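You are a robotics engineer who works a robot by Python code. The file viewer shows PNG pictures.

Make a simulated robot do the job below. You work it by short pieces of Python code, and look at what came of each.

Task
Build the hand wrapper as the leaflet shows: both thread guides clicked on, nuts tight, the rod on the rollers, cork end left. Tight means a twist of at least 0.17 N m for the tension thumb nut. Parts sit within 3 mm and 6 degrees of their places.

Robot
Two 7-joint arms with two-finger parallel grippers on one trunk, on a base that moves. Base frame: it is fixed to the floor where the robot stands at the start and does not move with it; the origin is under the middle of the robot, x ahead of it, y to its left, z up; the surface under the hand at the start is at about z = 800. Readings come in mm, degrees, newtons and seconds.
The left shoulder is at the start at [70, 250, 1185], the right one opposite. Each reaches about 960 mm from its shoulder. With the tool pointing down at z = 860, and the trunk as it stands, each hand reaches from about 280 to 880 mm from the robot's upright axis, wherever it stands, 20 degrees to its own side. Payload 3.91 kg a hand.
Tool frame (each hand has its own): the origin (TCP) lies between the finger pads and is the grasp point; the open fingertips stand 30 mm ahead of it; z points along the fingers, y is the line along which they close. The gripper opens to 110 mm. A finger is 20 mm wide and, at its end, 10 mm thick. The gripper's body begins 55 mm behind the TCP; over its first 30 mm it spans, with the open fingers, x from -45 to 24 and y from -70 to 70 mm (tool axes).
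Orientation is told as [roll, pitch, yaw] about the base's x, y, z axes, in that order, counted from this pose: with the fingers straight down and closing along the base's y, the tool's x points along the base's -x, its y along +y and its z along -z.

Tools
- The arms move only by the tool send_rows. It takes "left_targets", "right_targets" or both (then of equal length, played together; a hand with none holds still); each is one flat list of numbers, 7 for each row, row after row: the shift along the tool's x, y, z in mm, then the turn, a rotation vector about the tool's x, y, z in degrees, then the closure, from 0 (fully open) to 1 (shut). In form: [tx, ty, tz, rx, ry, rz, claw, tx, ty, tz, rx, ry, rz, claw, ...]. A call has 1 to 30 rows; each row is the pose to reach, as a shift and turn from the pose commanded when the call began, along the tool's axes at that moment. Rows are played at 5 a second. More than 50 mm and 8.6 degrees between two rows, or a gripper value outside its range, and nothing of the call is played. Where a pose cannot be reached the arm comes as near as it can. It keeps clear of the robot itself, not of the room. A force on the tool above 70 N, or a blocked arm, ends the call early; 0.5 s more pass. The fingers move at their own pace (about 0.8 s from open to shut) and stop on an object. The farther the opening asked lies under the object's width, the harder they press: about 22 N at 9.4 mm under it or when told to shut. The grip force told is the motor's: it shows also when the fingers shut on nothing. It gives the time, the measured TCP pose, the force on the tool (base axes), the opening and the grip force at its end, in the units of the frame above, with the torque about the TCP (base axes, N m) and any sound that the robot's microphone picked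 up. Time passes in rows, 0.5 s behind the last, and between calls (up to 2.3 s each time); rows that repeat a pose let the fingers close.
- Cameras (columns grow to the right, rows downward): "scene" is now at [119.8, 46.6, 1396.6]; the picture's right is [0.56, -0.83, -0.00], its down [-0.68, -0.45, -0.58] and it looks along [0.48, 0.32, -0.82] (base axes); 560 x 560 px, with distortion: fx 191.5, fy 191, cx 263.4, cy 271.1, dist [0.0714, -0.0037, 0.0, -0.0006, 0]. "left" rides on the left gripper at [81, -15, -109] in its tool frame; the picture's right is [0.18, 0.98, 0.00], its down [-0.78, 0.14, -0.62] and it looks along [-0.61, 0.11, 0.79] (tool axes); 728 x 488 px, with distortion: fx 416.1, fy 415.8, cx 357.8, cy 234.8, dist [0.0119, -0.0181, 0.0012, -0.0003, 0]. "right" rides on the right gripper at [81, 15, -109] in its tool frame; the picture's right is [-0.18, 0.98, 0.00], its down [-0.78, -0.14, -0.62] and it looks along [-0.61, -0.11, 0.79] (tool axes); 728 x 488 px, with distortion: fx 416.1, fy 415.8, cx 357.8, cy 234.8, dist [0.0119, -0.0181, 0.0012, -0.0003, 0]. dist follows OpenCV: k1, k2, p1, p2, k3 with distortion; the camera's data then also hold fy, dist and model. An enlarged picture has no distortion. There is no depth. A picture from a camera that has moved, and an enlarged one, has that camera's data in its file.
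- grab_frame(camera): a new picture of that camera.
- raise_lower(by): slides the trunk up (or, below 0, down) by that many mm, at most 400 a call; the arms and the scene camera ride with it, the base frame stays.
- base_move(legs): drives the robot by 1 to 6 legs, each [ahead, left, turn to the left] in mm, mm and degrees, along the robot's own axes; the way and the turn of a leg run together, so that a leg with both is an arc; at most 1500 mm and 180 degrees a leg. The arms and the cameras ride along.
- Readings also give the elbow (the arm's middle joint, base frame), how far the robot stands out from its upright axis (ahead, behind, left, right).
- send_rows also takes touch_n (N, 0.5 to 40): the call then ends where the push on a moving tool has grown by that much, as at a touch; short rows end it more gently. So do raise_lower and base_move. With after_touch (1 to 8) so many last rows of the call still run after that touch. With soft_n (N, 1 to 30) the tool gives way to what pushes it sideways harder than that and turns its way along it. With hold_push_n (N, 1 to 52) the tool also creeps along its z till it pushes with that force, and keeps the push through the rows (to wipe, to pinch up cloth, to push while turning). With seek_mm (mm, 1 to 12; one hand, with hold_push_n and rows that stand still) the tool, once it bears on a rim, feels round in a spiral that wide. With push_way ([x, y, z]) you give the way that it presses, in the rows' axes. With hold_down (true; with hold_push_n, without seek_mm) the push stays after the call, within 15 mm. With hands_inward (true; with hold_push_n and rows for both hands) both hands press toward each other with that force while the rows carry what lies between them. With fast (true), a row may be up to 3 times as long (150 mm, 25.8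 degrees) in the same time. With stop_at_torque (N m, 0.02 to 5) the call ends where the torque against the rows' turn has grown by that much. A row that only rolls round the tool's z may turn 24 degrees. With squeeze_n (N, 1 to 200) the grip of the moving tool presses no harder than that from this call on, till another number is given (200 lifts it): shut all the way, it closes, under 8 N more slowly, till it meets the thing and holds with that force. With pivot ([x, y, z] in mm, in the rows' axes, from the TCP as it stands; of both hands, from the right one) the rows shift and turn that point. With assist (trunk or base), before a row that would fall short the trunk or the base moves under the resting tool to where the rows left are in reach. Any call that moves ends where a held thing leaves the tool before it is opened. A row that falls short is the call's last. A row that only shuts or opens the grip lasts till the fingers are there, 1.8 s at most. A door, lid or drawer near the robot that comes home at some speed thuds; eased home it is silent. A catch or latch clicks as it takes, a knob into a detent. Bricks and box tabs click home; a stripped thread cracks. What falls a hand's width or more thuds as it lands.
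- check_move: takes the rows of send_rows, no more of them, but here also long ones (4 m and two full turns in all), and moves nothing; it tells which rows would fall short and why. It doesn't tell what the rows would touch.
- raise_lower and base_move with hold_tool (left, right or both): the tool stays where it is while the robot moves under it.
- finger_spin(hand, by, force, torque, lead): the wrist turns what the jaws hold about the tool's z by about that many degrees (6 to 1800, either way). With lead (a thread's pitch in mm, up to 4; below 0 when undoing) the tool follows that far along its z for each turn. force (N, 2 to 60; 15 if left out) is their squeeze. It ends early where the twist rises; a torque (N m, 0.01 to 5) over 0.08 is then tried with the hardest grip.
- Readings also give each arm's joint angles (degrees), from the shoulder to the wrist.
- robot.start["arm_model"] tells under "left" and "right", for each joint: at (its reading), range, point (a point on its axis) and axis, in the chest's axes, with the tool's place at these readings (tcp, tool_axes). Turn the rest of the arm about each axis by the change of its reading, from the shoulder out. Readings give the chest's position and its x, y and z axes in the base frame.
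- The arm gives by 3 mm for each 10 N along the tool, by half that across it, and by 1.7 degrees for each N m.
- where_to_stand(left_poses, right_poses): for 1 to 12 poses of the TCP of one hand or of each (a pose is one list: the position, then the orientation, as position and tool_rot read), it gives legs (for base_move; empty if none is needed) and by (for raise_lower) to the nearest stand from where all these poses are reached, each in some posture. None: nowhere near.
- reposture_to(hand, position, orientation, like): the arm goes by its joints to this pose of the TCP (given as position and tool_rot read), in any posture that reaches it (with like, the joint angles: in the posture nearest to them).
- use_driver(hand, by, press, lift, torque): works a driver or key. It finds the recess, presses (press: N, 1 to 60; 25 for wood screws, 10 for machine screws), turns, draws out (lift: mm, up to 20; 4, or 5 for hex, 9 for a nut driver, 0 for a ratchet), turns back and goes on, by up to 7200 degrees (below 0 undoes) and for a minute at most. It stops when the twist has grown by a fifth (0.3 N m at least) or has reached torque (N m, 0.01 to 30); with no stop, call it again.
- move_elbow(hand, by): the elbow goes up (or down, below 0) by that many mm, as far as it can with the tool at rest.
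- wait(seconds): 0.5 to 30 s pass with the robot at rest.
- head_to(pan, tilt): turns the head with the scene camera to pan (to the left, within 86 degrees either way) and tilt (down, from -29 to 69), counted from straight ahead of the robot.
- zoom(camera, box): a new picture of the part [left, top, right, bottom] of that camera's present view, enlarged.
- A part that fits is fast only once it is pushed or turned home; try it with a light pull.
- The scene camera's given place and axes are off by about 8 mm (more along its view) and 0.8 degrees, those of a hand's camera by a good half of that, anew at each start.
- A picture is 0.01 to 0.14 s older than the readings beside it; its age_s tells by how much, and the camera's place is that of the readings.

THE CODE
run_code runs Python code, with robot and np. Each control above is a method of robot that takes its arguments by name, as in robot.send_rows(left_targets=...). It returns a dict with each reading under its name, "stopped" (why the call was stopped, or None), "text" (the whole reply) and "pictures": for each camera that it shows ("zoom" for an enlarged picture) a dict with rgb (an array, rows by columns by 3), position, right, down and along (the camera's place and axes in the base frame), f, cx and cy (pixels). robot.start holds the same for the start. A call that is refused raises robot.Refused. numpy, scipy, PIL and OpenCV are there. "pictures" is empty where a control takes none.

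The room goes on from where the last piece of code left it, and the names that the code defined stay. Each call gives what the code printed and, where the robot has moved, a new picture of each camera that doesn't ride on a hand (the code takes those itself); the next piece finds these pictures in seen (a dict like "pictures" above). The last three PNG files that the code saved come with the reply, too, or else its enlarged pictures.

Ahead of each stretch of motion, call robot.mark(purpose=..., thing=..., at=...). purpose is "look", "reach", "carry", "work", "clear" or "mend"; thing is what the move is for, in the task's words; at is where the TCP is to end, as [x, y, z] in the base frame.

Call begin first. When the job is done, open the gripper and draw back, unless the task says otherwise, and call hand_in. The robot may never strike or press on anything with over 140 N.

Request:
begin()

```text
The code runs in /workdir/runs/start0.
clock: 0.0
left_position: [387.4, 575.4, 1144.4]
left_tool_rot: [-0.1, 0.1, -0.1]
left_ft_force: [-0.8, -0.8, 0.2]
left_wrist_torque: [-0.01, -0.02, 0.03]
left_grip_width: 110.2
left_grip_force: 0.0
left_joint angles: [-56.9, 85.0, 83.2, 110.1, 96.7, -115.4, 16.8]
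left_elbow: [57.8, 650.5, 1178.2]
right_position: [500.7, 17.3, 1153.2]
right_tool_rot: [-0.1, 0.2, 0.0]
right_ft_force: [0.8, 0.7, 0.0]
right_wrist_torque: [0.04, 0.02, 0.0]
right_grip_width: 110.0
right_grip_force: 0.0
right_joint angles: [92.3, 13.9, -68.5, 99.9, -83.9, 111.2, -92.5]
right_elbow: [463.1, -325.6, 1205.5]
trunk travel left (down, up): [-620.0, 320.0]
robot x, y, heading: [-3.2, -0.2, 0.0]
stands out: [547.0, 290.0, 717.0, 396.0]
chest position: [3.9, 2.2, 1184.3]
chest axes: [[1.0, 0.0, -0.0031], [0.0, 1.0, -0.0019], [0.0031, 0.0019, 1.0]]
head pan, tilt: [33.8, 54.4]
at 0 s; pictures: scene
```

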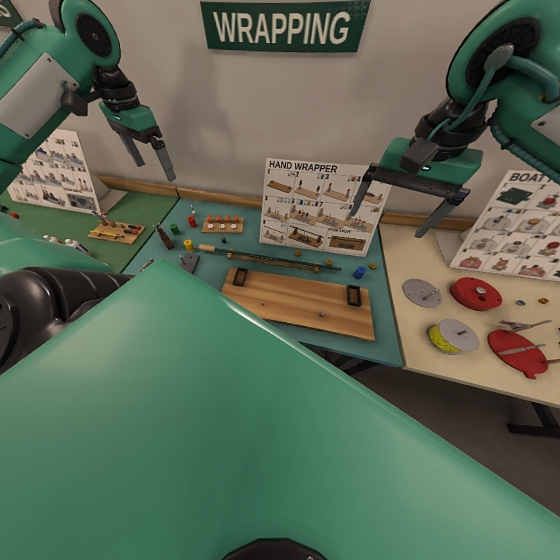

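```python
print(robot.start.keys())
import pprint
pprint.pprint({k:v for k,v in robot.start.items() if k not in('pictures','text')})
from PIL import Image
def save(p,name): Image.fromarray(np.asarray(p['rgb']).astype(np.uint8)).save(name)
r=robot.zoom(camera='scene',box=[250,145,400,275]); save(r['pictures']['zoom'],'z1.png')
print({k:v for k,v in r['pictures']['zoom'].items() if k!='rgb'}, r['pictures']['zoom']['rgb'].shape)
r=robot.zoom(camera='scene',box=[140,190,290,320]); save(r['pictures']['zoom'],'z2.png')
r=robot.zoom(camera='scene',box=[250,230,400,370]); save(r['pictures']['zoom'],'z3.png')
```

```text
dict_keys(['stopped', 'text', 'clock', 'left_position', 'left_tool_rot', 'left_ft_force', 'left_wrist_torque', 'left_grip_width', 'left_grip_force', 'left_joint angles', 'left_elbow', 'right_position', 'right_tool_rot', 'right_ft_force', 'right_wrist_torque', 'right_grip_width', 'right_grip_force', 'right_joint angles', 'right_elbow', 'trunk travel left (down, up)', 'robot x, y, heading', 'stands out', 'chest position', 'chest axes', 'head pan, tilt', 'pictures', 'arm_model'])
{'arm_model': {'left': {'at': [-56.9,
                               85.05,
                               83.24,
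                               110.06,
                               96.73,
                               -115.43,
                               16.76],
                        'axis': [[0.0, -1.0, -0.0019],
                                 [0.5487, 0.0016, -0.836],
                                 [0.0722, -0.9964, 0.0454],
                                 [0.4469, -0.0084, -0.8946],
                                 [-0.8624, 0.262, -0.4332],
                                 [-0.2888, -0.9574, -0.0042],
                                 [-0.0053, -0.0028, 1.0]],
                        'point': [[66.3, 172.1, 0.9],
                                  [66.3, 247.7, 1.0],
                                  [57.7, 367.3, -4.4],
                                  [55.3, 647.9, -8.3],
                                  [162.2, 636.2, 45.2],
                                  [379.1, 570.3, 154.2],
                                  [379.4, 570.4, 99.2]],
                        'range': [[-66.0, 170.0],
                                  [-23.0, 147.0],
                                  [-147.0, 147.0],
                                  [2.0, 144.0],
                                  [-164.0, 164.0],
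                                  [-115.0, 115.0],
                                  [-172.0, 172.0]],
                        'slides': [False,
                                   False,
                                   False,
                                   False,
                                   False,
                                   False,
                                   False],
                        'tcp': [380.1, 570.8, -35.8],
                        'tool_axes': [[-1.0, 0.0004, -0.0053],
                                      [0.0004, 1.0, 0.0028],
                                      [0.0053, 0.0028, -1.0]]},
               'right': {'at': [92.26,
                                13.9,
                                -68.55,
                                99.86,
                                -83.86,
                                111.18,
                                -92.5],
                         'axis': [[0.0, -1.0, -0.0019],
                                  [0.0425, 0.0019, -0.9991],
                                  [0.9698, -0.2404, 0.0408],
                                  [-0.1274, -0.3568, 0.9254],
                                  [0.0387, 0.9305, 0.3641],
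                                  [-0.999, 0.0436, -0.005],
                                  [0.0052, 0.0029, -1.0]],
                         'point': [[66.3, -176.7, 0.2],
                                   [66.3, -252.3, 0.0],
                                   [182.7, -281.2, 4.9],
                                   [458.4, -330.4, 23.9],
                                   [482.8, -221.9, 69.1],
                                   [492.6, 12.2, 160.7],
                                   [492.9, 12.4, 105.7]],
                         'range': [[-66.0, 170.0],
                                   [-23.0, 147.0],
                                   [-147.0, 147.0],
                                   [2.0, 144.0],
                                   [-164.0, 164.0],
                                   [-115.0, 115.0],
                                   [-172.0, 172.0]],
                         'slides': [False,
                                    False,
                                    False,
                                    False,
                                    False,
                                    False,
                                    False],
                         'tcp': [493.6, 12.8, -29.3],
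                         'tool_axes': [[-1.0, 0.0, -0.0052],
                                       [0.0, 1.0, 0.0029],
                                       [0.0052, 0.0029, -1.0]]}},
 'chest axes': [[1.0, 0.0, -0.0031],
                [0.0, 1.0, -0.0019],
                [0.0031, 0.0019, 1.0]],
 'chest position': [3.9, 2.2, 1184.3],
 'clock': 0.0,
 'head pan, tilt': [33.8, 54.4],
 'left_elbow': [57.8, 650.5, 1178.2],
 'left_ft_force': [-0.8, -0.8, 0.2],
 'left_grip_force': 0.0,
 'left_grip_width': 110.2,
 'left_joint angles': [-56.9, 85.0, 83.2, 110.1, 96.7, -115.4, 16.8],
 'left_position': [387.4, 575.4, 1144.4],
 'left_tool_rot': [-0.1, 0.1, -0.1],
 'left_wrist_torque': [-0.01, -0.02, 0.03],
 'right_elbow': [463.1, -325.6, 1205.5],
 'right_ft_force': [0.8, 0.7, 0.0],
 'right_grip_force': 0.0,
 'right_grip_width': 110.0,
 'right_joint angles': [92.3, 13.9, -68.5, 99.9, -83.9, 111.2, -92.5],
 'right_position': [500.7, 17.3, 1153.2],
 'right_tool_rot': [-0.1, 0.2, 0.0],
 'right_wrist_torque': [0.04, 0.02, 0.0],
 'robot x, y, heading': [-3.2, -0.2, 0.0],
 'stands out': [547.0, 290.0, 717.0, 396.0],
 'stopped': None,
 'trunk travel left (down, up)': [-620.0, 320.0]}
{'position': array([ 119.8,   46.6, 1396.6]), 'right': array([ 5.566e-01, -8.308e-01, -1.000e-04]), 'down': array([-0.6774, -0.4537, -0.5791]), 'along': array([ 0.481 ,  0.3224, -0.8153]), 'f': 735.4, 'cx': 51.4, 'cy': 508.3, 'age_s': 0.023} (560, 560, 3)
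at 0 s; pictures: z1.png, z2.png, z3.png
```

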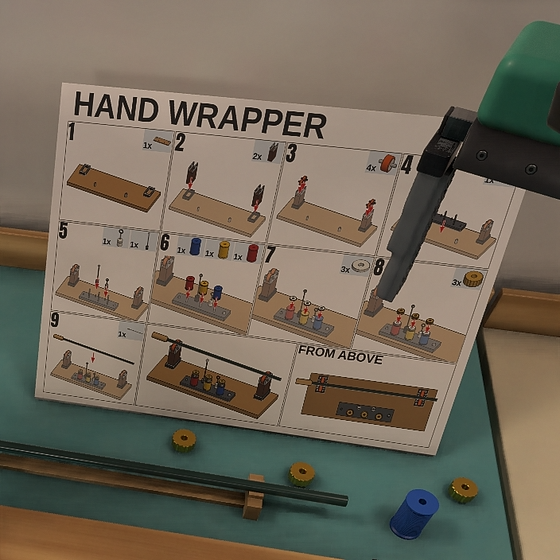

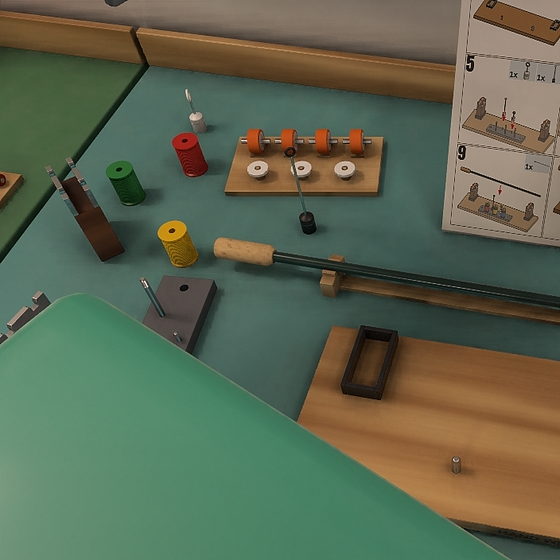

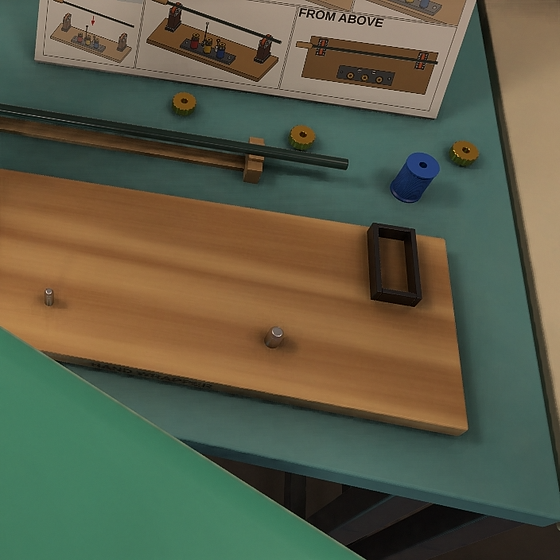

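```python
for c in ['left','right']:
    r=robot.grab_frame(camera=c); p=r['pictures'][c]; save(p,c+'.png'); print({k:v for k,v in p.items() if k!='rgb'})
r=robot.zoom(camera='scene',box=[258,165,348,255]); save(r['pictures']['zoom'],'z1.png')
```

```text
{'position': array([ 308.8,  560. , 1253.3]), 'right': array([-1.773e-01,  9.842e-01, -7.000e-04]), 'down': array([0.777 , 0.1405, 0.6135]), 'along': array([ 0.604 ,  0.1082, -0.7896]), 'f': 416.1, 'cx': 357.8, 'cy': 234.8, 'fy': 415.8, 'dist': array([ 0.0119, -0.0181,  0.0012, -0.0003,  0.    ]), 'model': 'radial', 'age_s': 0.045}
{'position': array([ 419.9,   31.3, 1260.6]), 'right': array([0.179 , 0.9839, 0.    ]), 'down': array([ 0.7759, -0.1412,  0.6148]), 'along': array([ 0.6049, -0.1099, -0.7887]), 'f': 416.1, 'cx': 357.8, 'cy': 234.8, 'fy': 415.8, 'dist': array([ 0.0119, -0.0181,  0.0012, -0.0003,  0.    ]), 'model': 'radial', 'age_s': 0.047}
at 0 s; pictures: left.png, right.png, z1.png
```

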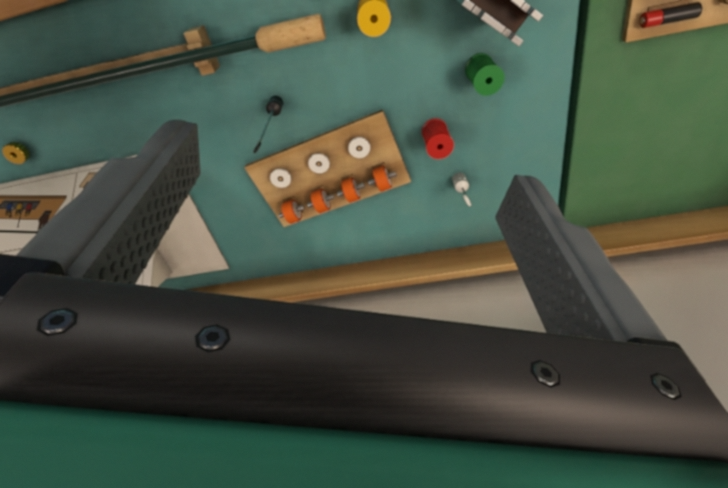

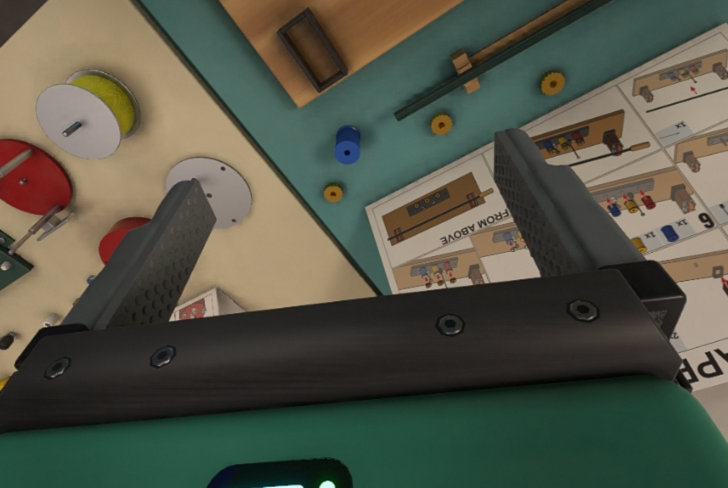

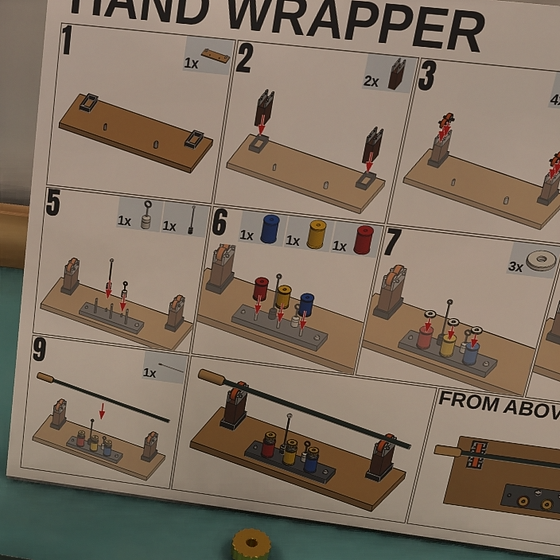

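```python
def zm(cam,box,name,rot=False,scale=1):
    r=robot.zoom(camera=cam,box=box); p=r['pictures']['zoom']
    im=Image.fromarray(np.asarray(p['rgb']).astype(np.uint8))
    if rot: im=im.rotate(180)
    if scale!=1: im=im.resize((int(im.width*scale),int(im.height*scale)),Image.LANCZOS)
    im.save(name); return p
zm('scene',[260,190,320,250],'z1.png',scale=2)
zm('scene',[300,195,370,265],'z2.png',scale=2)
zm('right',[360,150,560,310],'z3.png',rot=True,scale=1.5)
```

```text
at 0 s; pictures: z1.png, z2.png, z3.png
```

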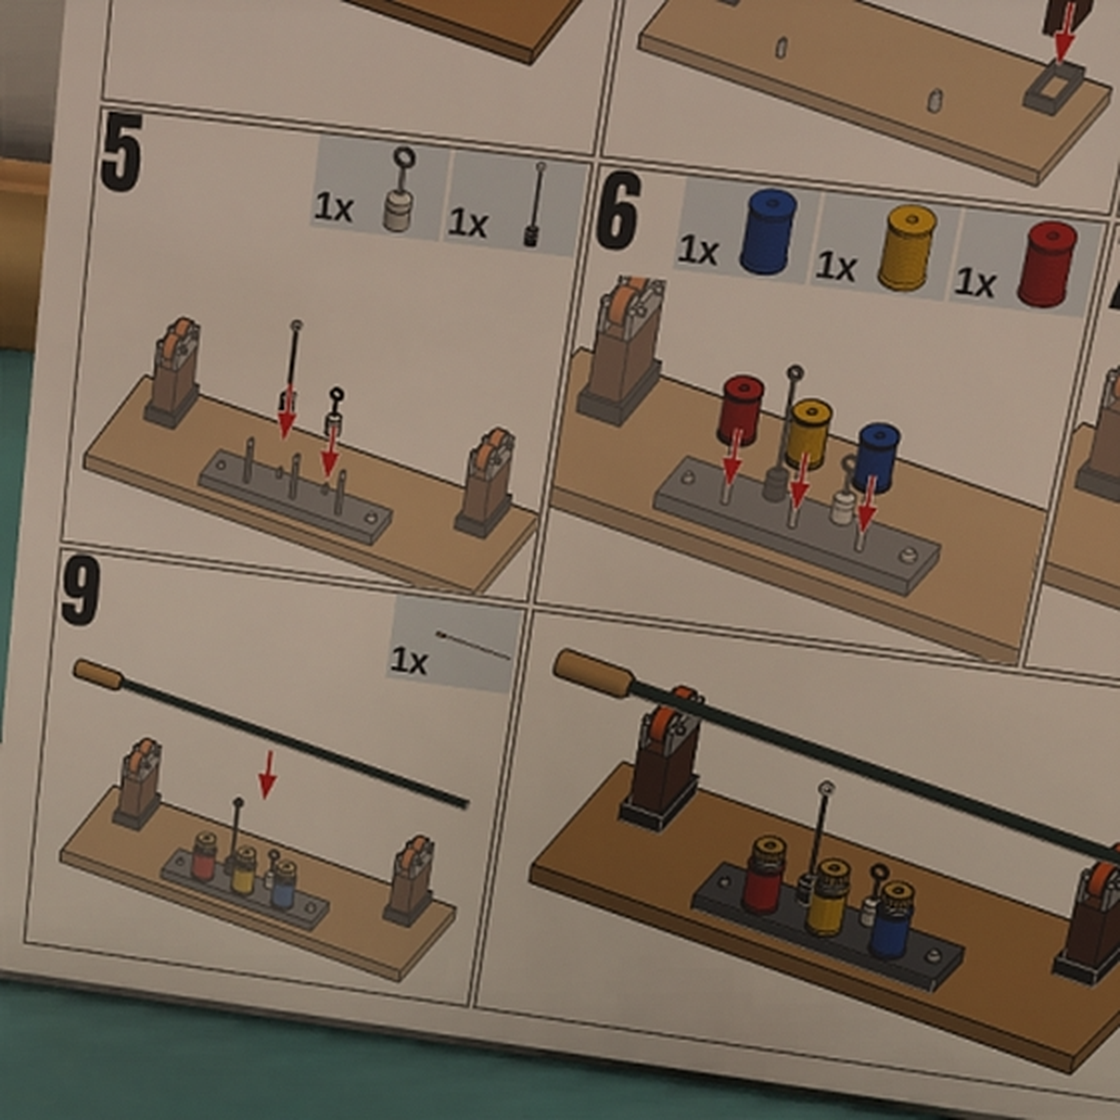

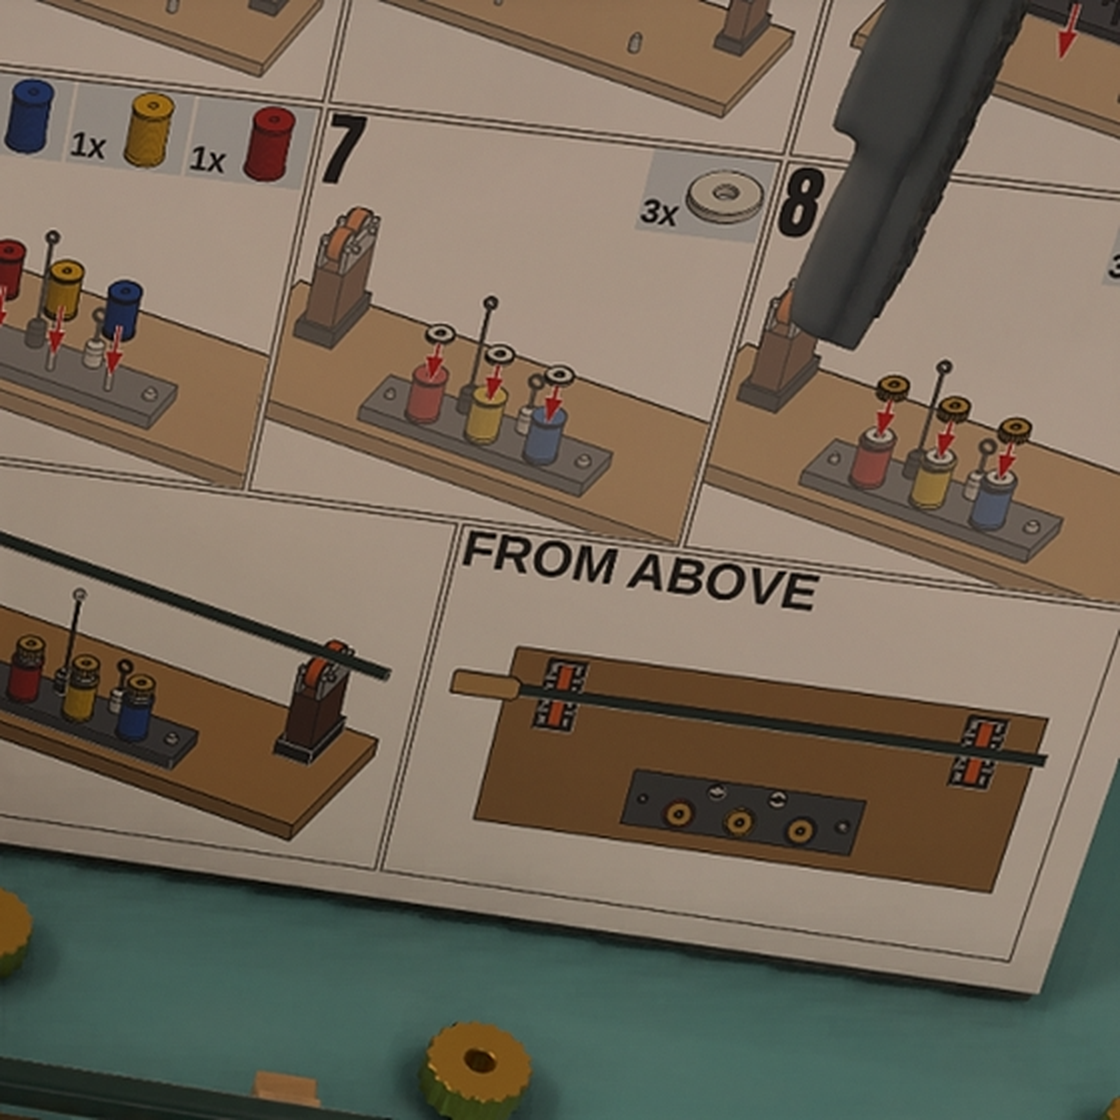

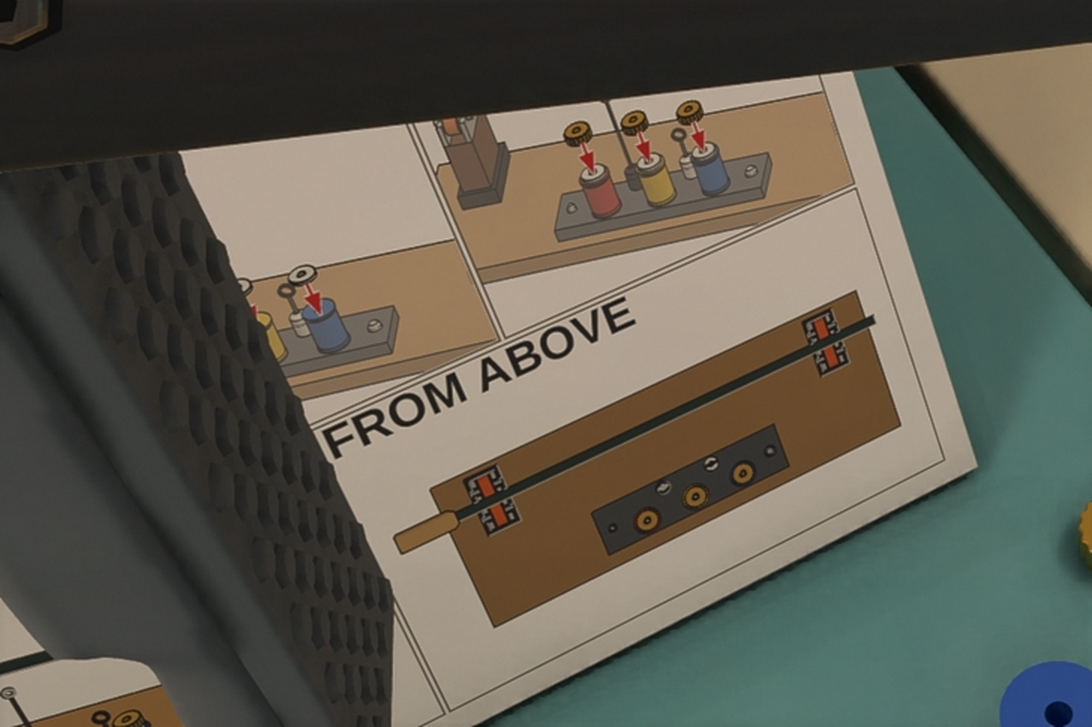

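```python
zm('scene',[290,165,350,225],'z1.png',scale=2)
zm('scene',[335,165,395,225],'z2.png',scale=2)
zm('left',[230,0,560,240],'z3.png',rot=True,scale=1.5)
```

```text
at 0 s; pictures: z1.png, z2.png, z3.png
```

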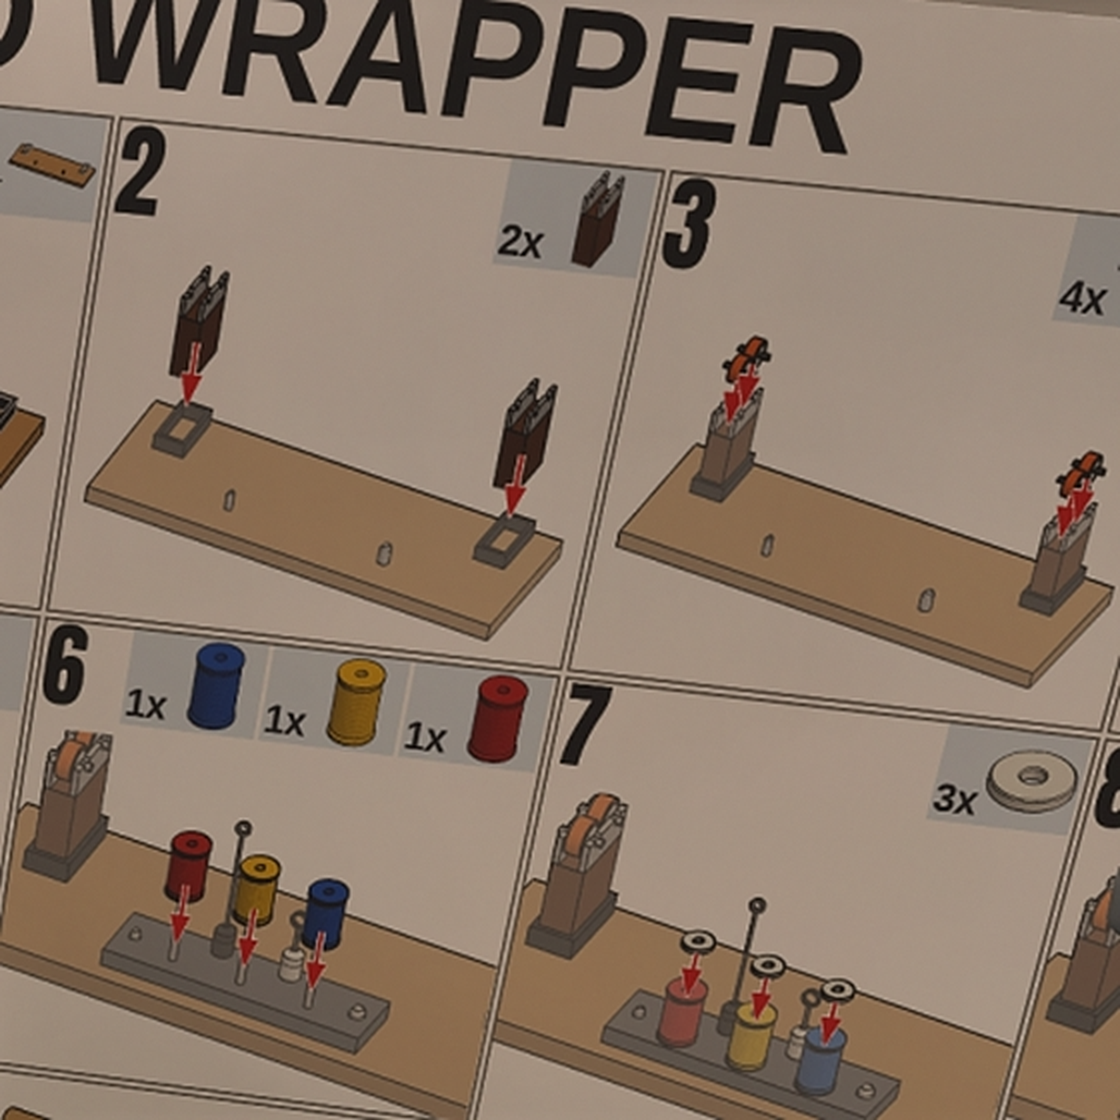

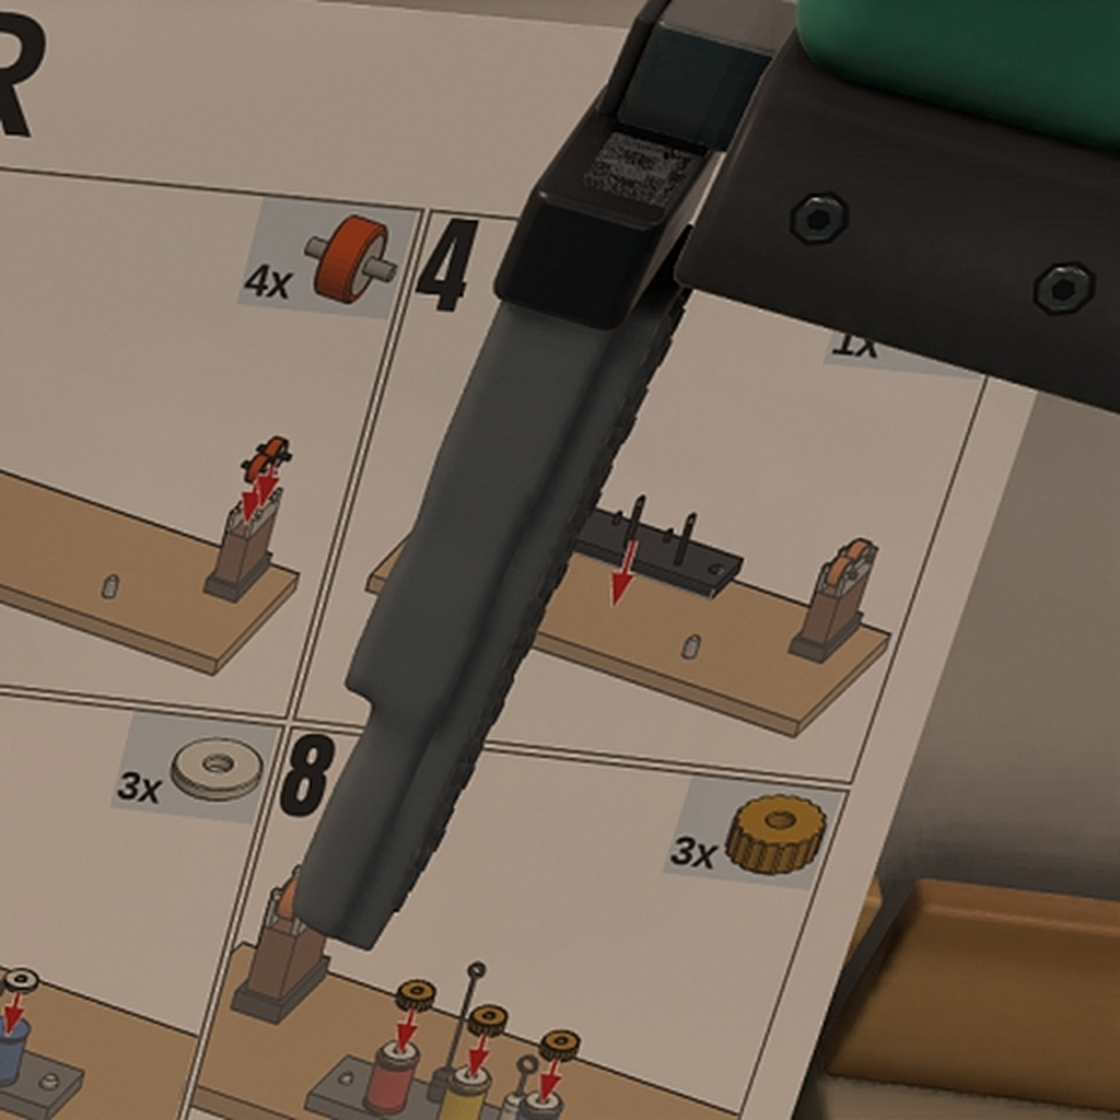

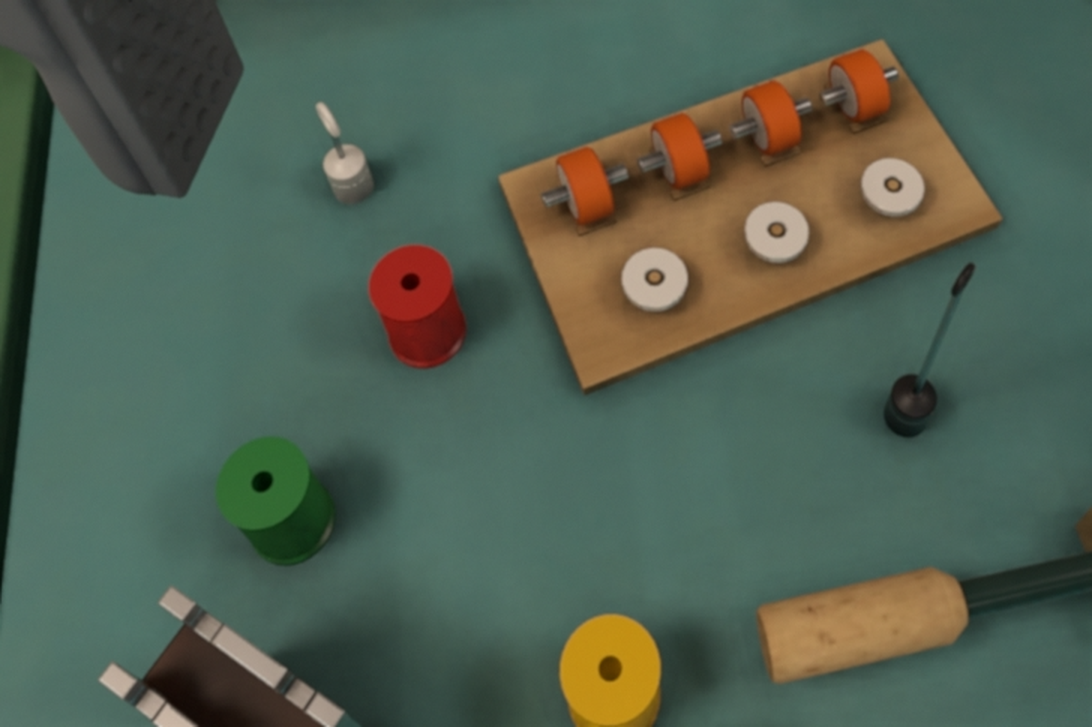

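```python
import cv2
from scipy.spatial.transform import Rotation as Rot
def K(p): return np.array([[p['f'],0,p['cx']],[0,p.get('fy',p['f']),p['cy']],[0,0,1.]])
def D(p): return np.array(p.get('dist',np.zeros(5)),float)
def RC(p):
    M=np.array([p['right'],p['down'],p['along']],float)
    u,s,vt=np.linalg.svd(M); return u@vt
def ray(p,u,v):
    x=cv2.undistortPointsIter(np.array([[[u,v]]],float),K(p),D(p),None,None,(3,100,1e-9))[0,0]
    d=RC(p).T@np.array([x[0],x[1],1.]); return d/np.linalg.norm(d)
def onz(p,u,v,z):
    d=ray(p,u,v); o=np.array(p['position'],float); return o+d*(z-o[2])/d[2]
def proj(p,P):
    P=np.atleast_2d(np.array(P,float)); c=(P-np.array(p['position']))@RC(p).T
    uv,_=cv2.projectPoints(c,np.zeros(3),np.zeros(3),K(p),D(p)); return uv[:,0,:]
def tri(obs):
    A=np.zeros((3,3));b=np.zeros(3)
    for p,u,v in obs:
        d=ray(p,u,v);M=np.eye(3)-np.outer(d,d);A+=M;b+=M@np.array(p['position'])
    X=np.linalg.solve(A,b)
    res=[np.linalg.norm(np.cross(X-np.array(p['position']),ray(p,u,v))) for p,u,v in obs]
    return X,np.round(res,2)
def ortho(p,z,x0,x1,y0,y1,s=1.0):
    xs=np.arange(x1,x0,-s); ys=np.arange(y1,y0,-s)
    X,Y=np.meshgrid(xs,ys,indexing='ij')
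    P=np.stack([X.ravel(),Y.ravel(),np.full(X.size,z)],1)
    uv=proj(p,P).reshape(X.shape+(2,)).astype(np.float32)
    return cv2.remap(np.asarray(p['rgb']).astype(np.uint8),uv[...,0],uv[...,1],cv2.INTER_CUBIC)
S0=robot.grab_frame(camera='scene')['pictures']['scene']
L0=robot.grab_frame(camera='left')['pictures']['left']
R0=robot.grab_frame(camera='right')['pictures']['right']
o=ortho(S0,800,-100,900,-400,900)
for x in range(0,900,100): cv2.line(o,(0,900-x),(1300,900-x),(255,255,255),1); cv2.putText(o,str(x),(0,900-x),0,0.5,(255,255,0))
for y in range(-300,900,100): cv2.line(o,(900-y,0),(900-y,1000),(255,255,255),1); cv2.putText(o,str(y),(900-y,15),0,0.5,(255,255,0))
Image.fromarray(o).save('o.png')
print(tri([(S0,191.5,220),(L0,440,146)]), tri([(S0,363,267.5),(R0,347,152)]))
```

```text
(array([499.04494354, 683.39867157, 832.91979372]), array([6., 6.])) (array([592.50381814, -10.35759673, 907.7510804 ]), array([0.07, 0.07]))
at 0 s; pictures: o.png
```

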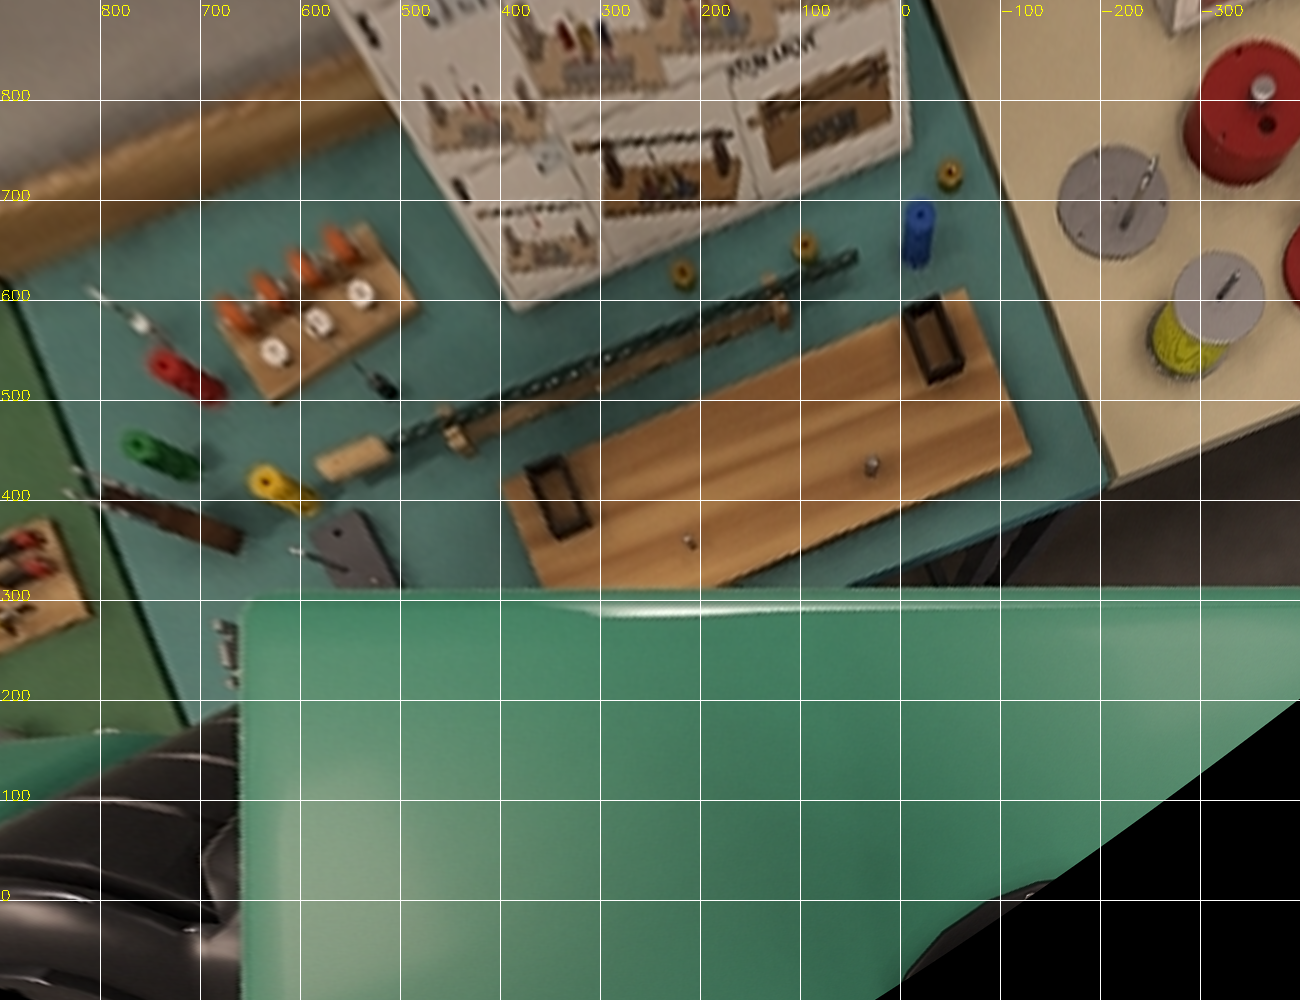

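```python
robot.mark(purpose='reach',thing='hand wrapper parts',at=[135,715,1144])
r=robot.base_move(legs=[[0,40,22]]); print(r['text'])
LAST=r
```

```text
clock: 1.7
left_position: [129.0, 717.1, 1145.1]
left_tool_rot: [0.0, 0.2, 22.6]
left_ft_force: [0.5, 0.1, -0.1]
left_wrist_torque: [0.03, 0.01, -0.04]
left_grip_width: 110.2
left_grip_force: 0.0
left_joint angles: [-56.8, 85.1, 83.2, 110.0, 96.8, -115.5, 16.8]
left_elbow: [-202.1, 658.9, 1173.7]
right_position: [448.3, 246.2, 1152.2]
right_tool_rot: [0.1, 0.0, 22.6]
right_ft_force: [0.4, -0.6, 0.4]
right_wrist_torque: [0.0, 0.0, 0.03]
right_grip_width: 110.0
right_grip_force: 0.0
right_joint angles: [92.3, 14.0, -68.5, 99.9, -83.8, 111.2, -92.5]
right_elbow: [546.1, -87.4, 1205.6]
trunk travel left (down, up): [-620.0, 320.0]
robot x, y, heading: [-8.0, 38.1, 22.7]
stands out: [547.0, 290.0, 715.0, 398.0]
chest position: [-5.3, 42.0, 1184.3]
chest axes: [[0.9228, 0.3851, -0.0033], [-0.3852, 0.9229, -0.0009], [0.0028, 0.0021, 1.0]]
head pan, tilt: [33.8, 54.4]
at 2 s; pictures: scene
```

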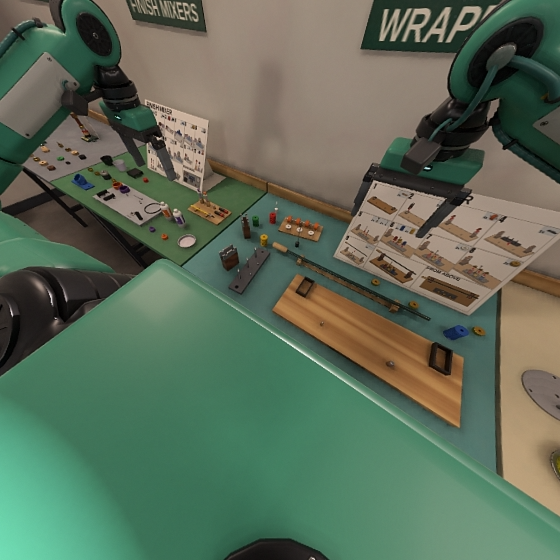

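```python
P={}
def grab(cam,key,show=True):
    r=robot.grab_frame(camera=cam); p=dict(r['pictures'][cam]); p['cam']=cam; p['r']={k:v for k,v in r.items() if k not in('pictures',)}; P[key]=p
    if show: save(p,key+'.png')
    return p
def zoom(cam,box,key,scale=1,rot=False,show=True):
    r=robot.zoom(camera=cam,box=box); p=dict(r['pictures']['zoom']); p['cam']=cam; p['r']={k:v for k,v in r.items() if k not in('pictures',)}; P[key]=p
    if show:
        im=Image.fromarray(np.asarray(p['rgb']).astype(np.uint8))
        if rot: im=im.rotate(180)
        if scale!=1: im=im.resize((int(im.width*scale),int(im.height*scale)),Image.LANCZOS)
        im.save(key+'.png')
    return p
grab('scene','S1',False)
p=zoom('scene',[205,200,305,300],'s1a',2); print(p['r'].keys())
grab('left','L1');grab('right','R1')
```

```text
dict_keys(['stopped', 'text', '5.62 times; it has an f, cx and cy of its own'])
at 2 s; pictures: s1a.png, L1.png, R1.png
```

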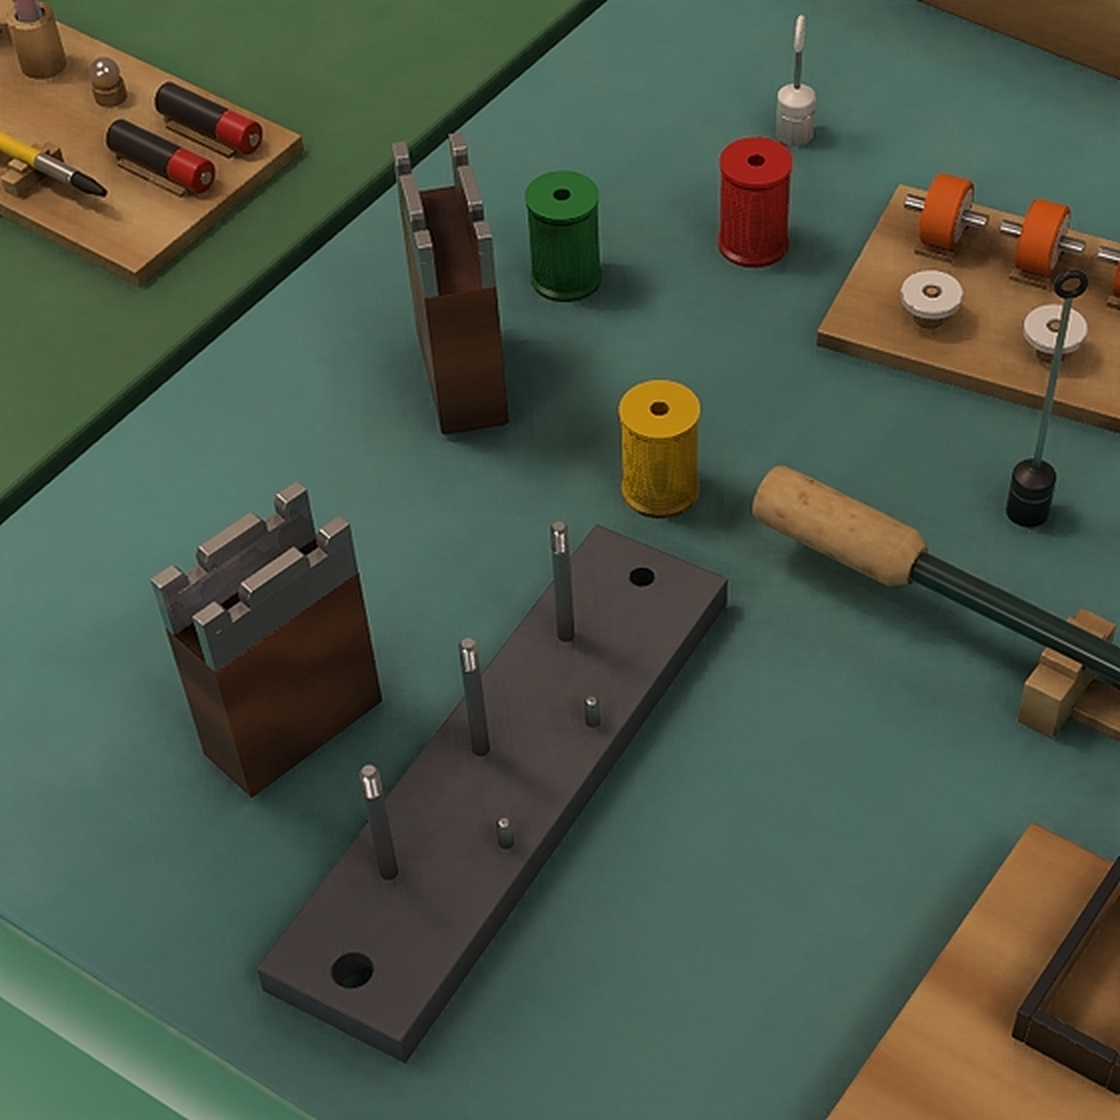

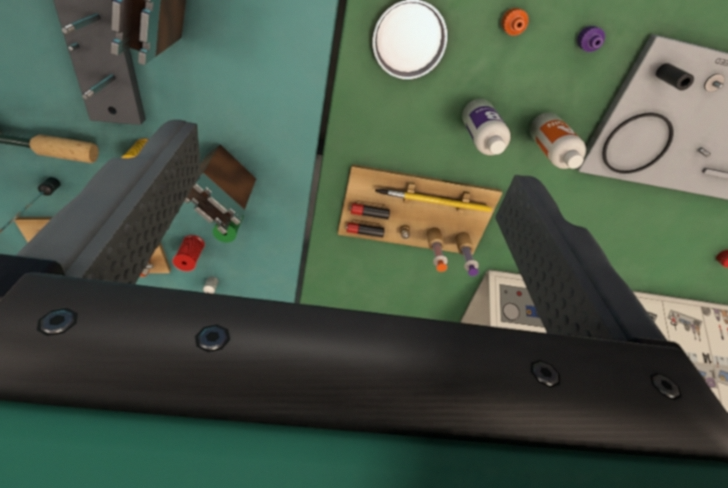

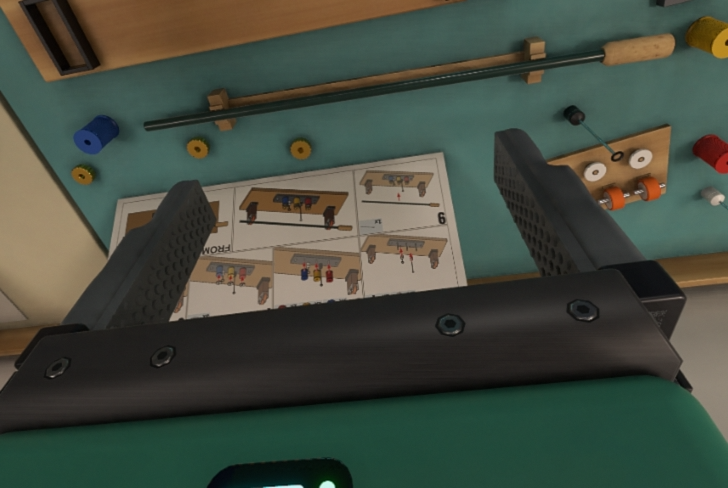

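```python
zoom('scene',[415,205,535,325],'s1b',2)
zoom('scene',[255,195,345,285],'s1c',2)
p=zoom('scene',[265,260,360,355],'s1d',2)
r=robot.grab_frame(camera='left'); print(r.keys(), r['text'])
```

```text
dict_keys(['stopped', 'text', 'taken', 'pictures']) taken
at 2 s; pictures: s1b.png, s1c.png, s1d.png
```

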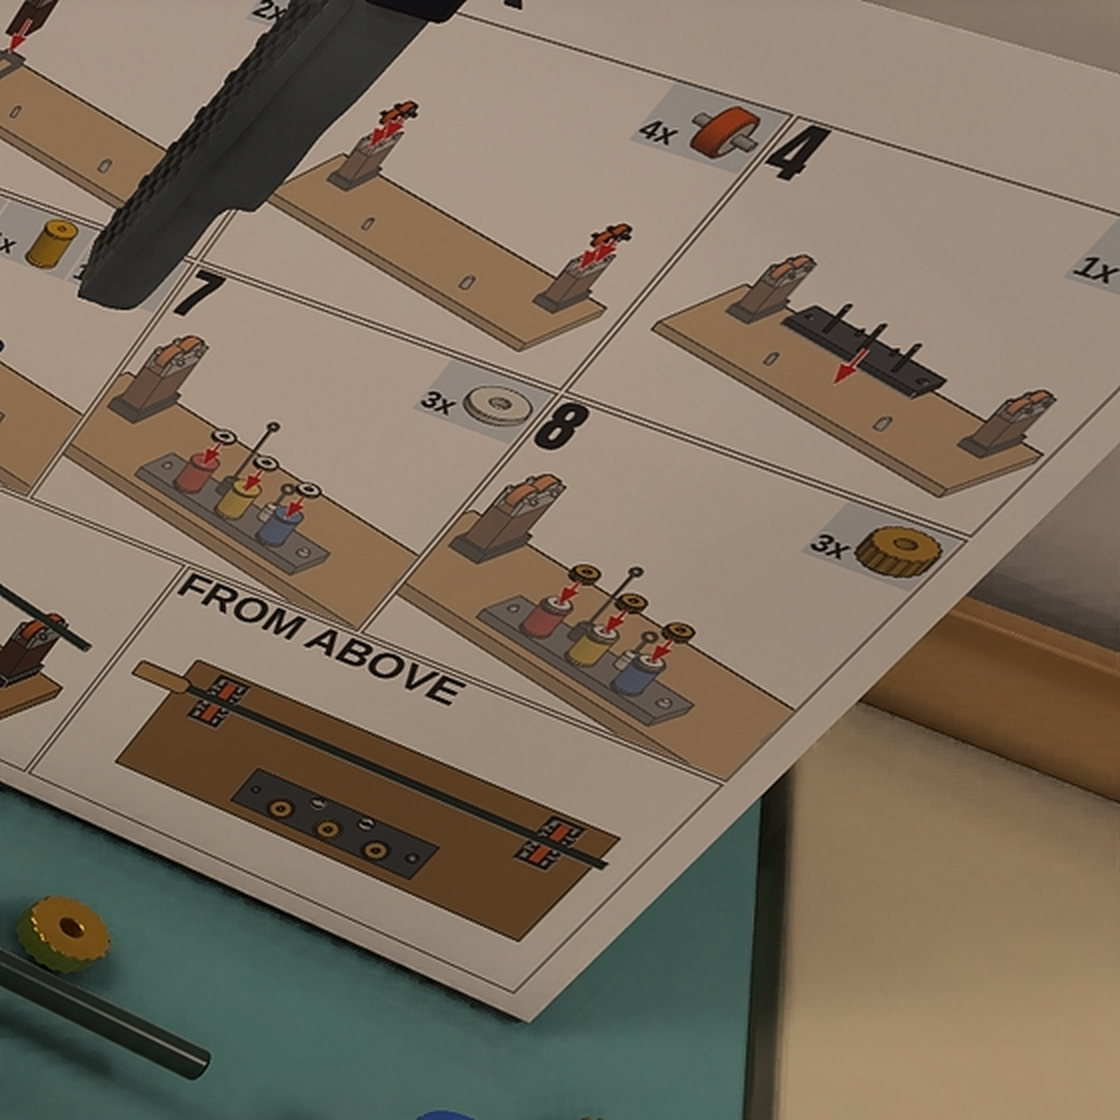

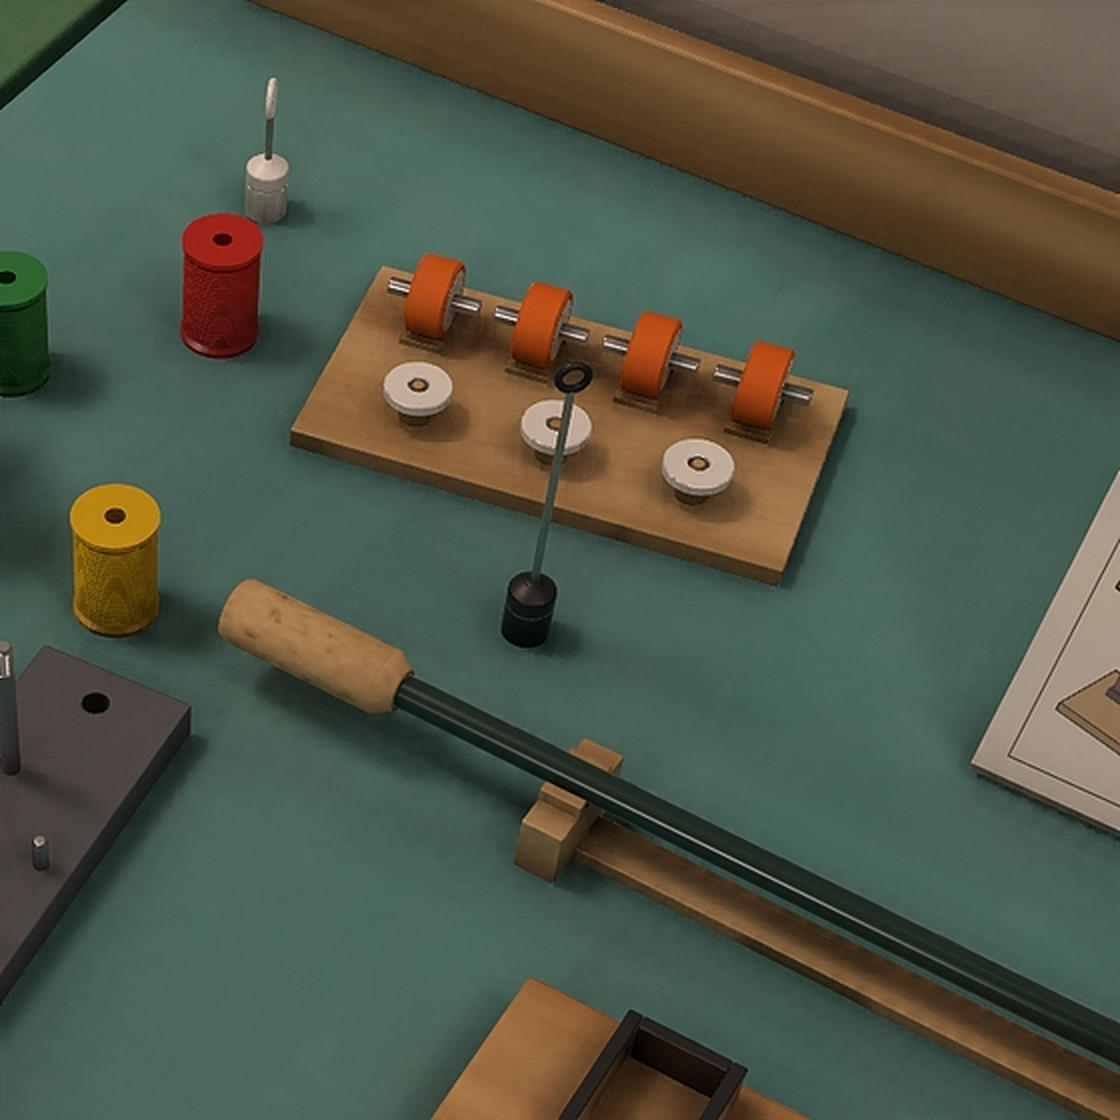

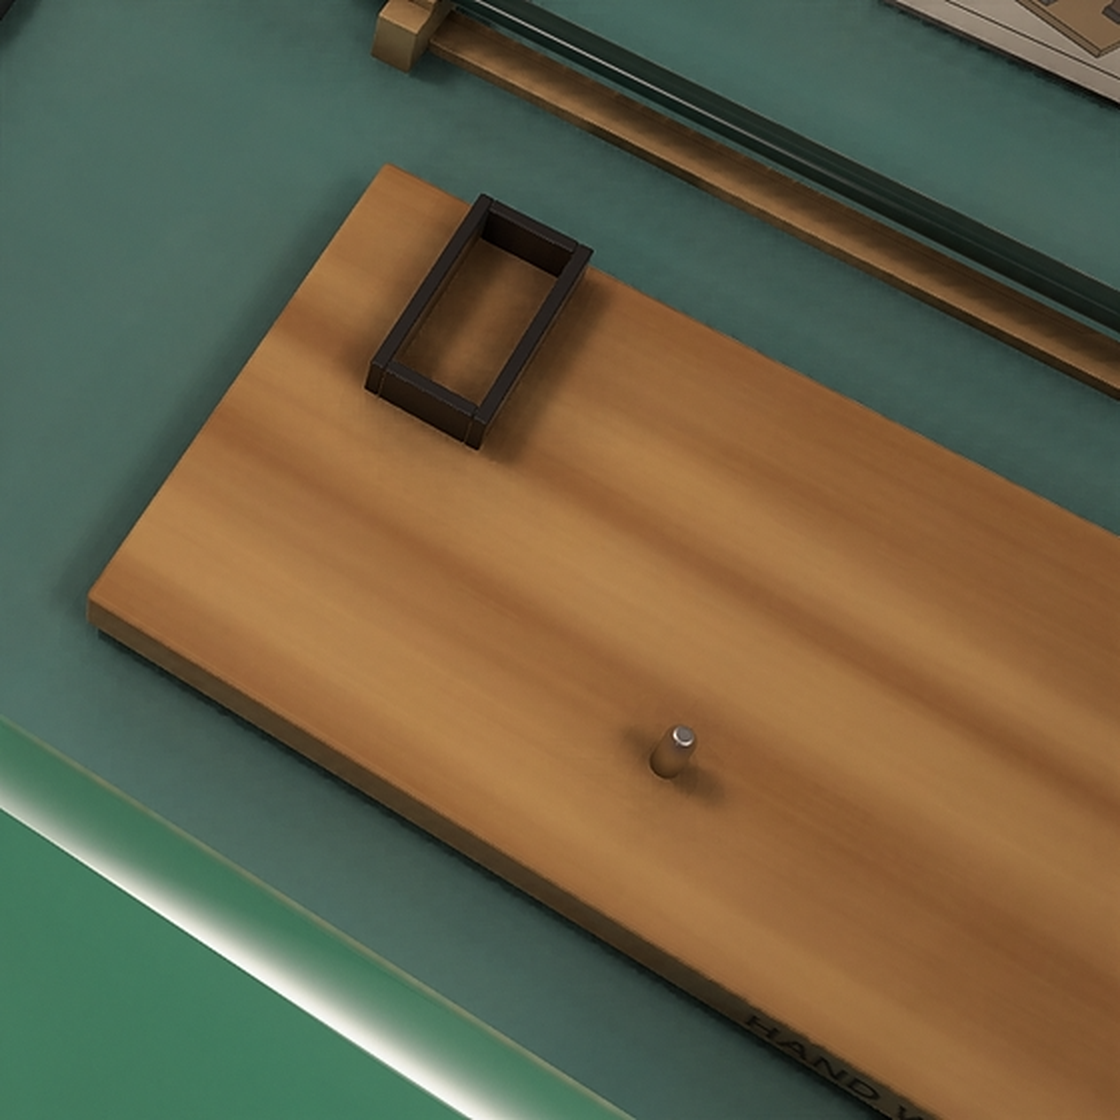

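```python
zoom('scene',[370,285,500,415],'s1e',2)
zoom('left',[30,0,270,160],'l1a',1.5)
zoom('left',[130,130,310,300],'l1b',1.5)
```

```text
at 2 s; pictures: s1e.png, l1a.png, l1b.png
```

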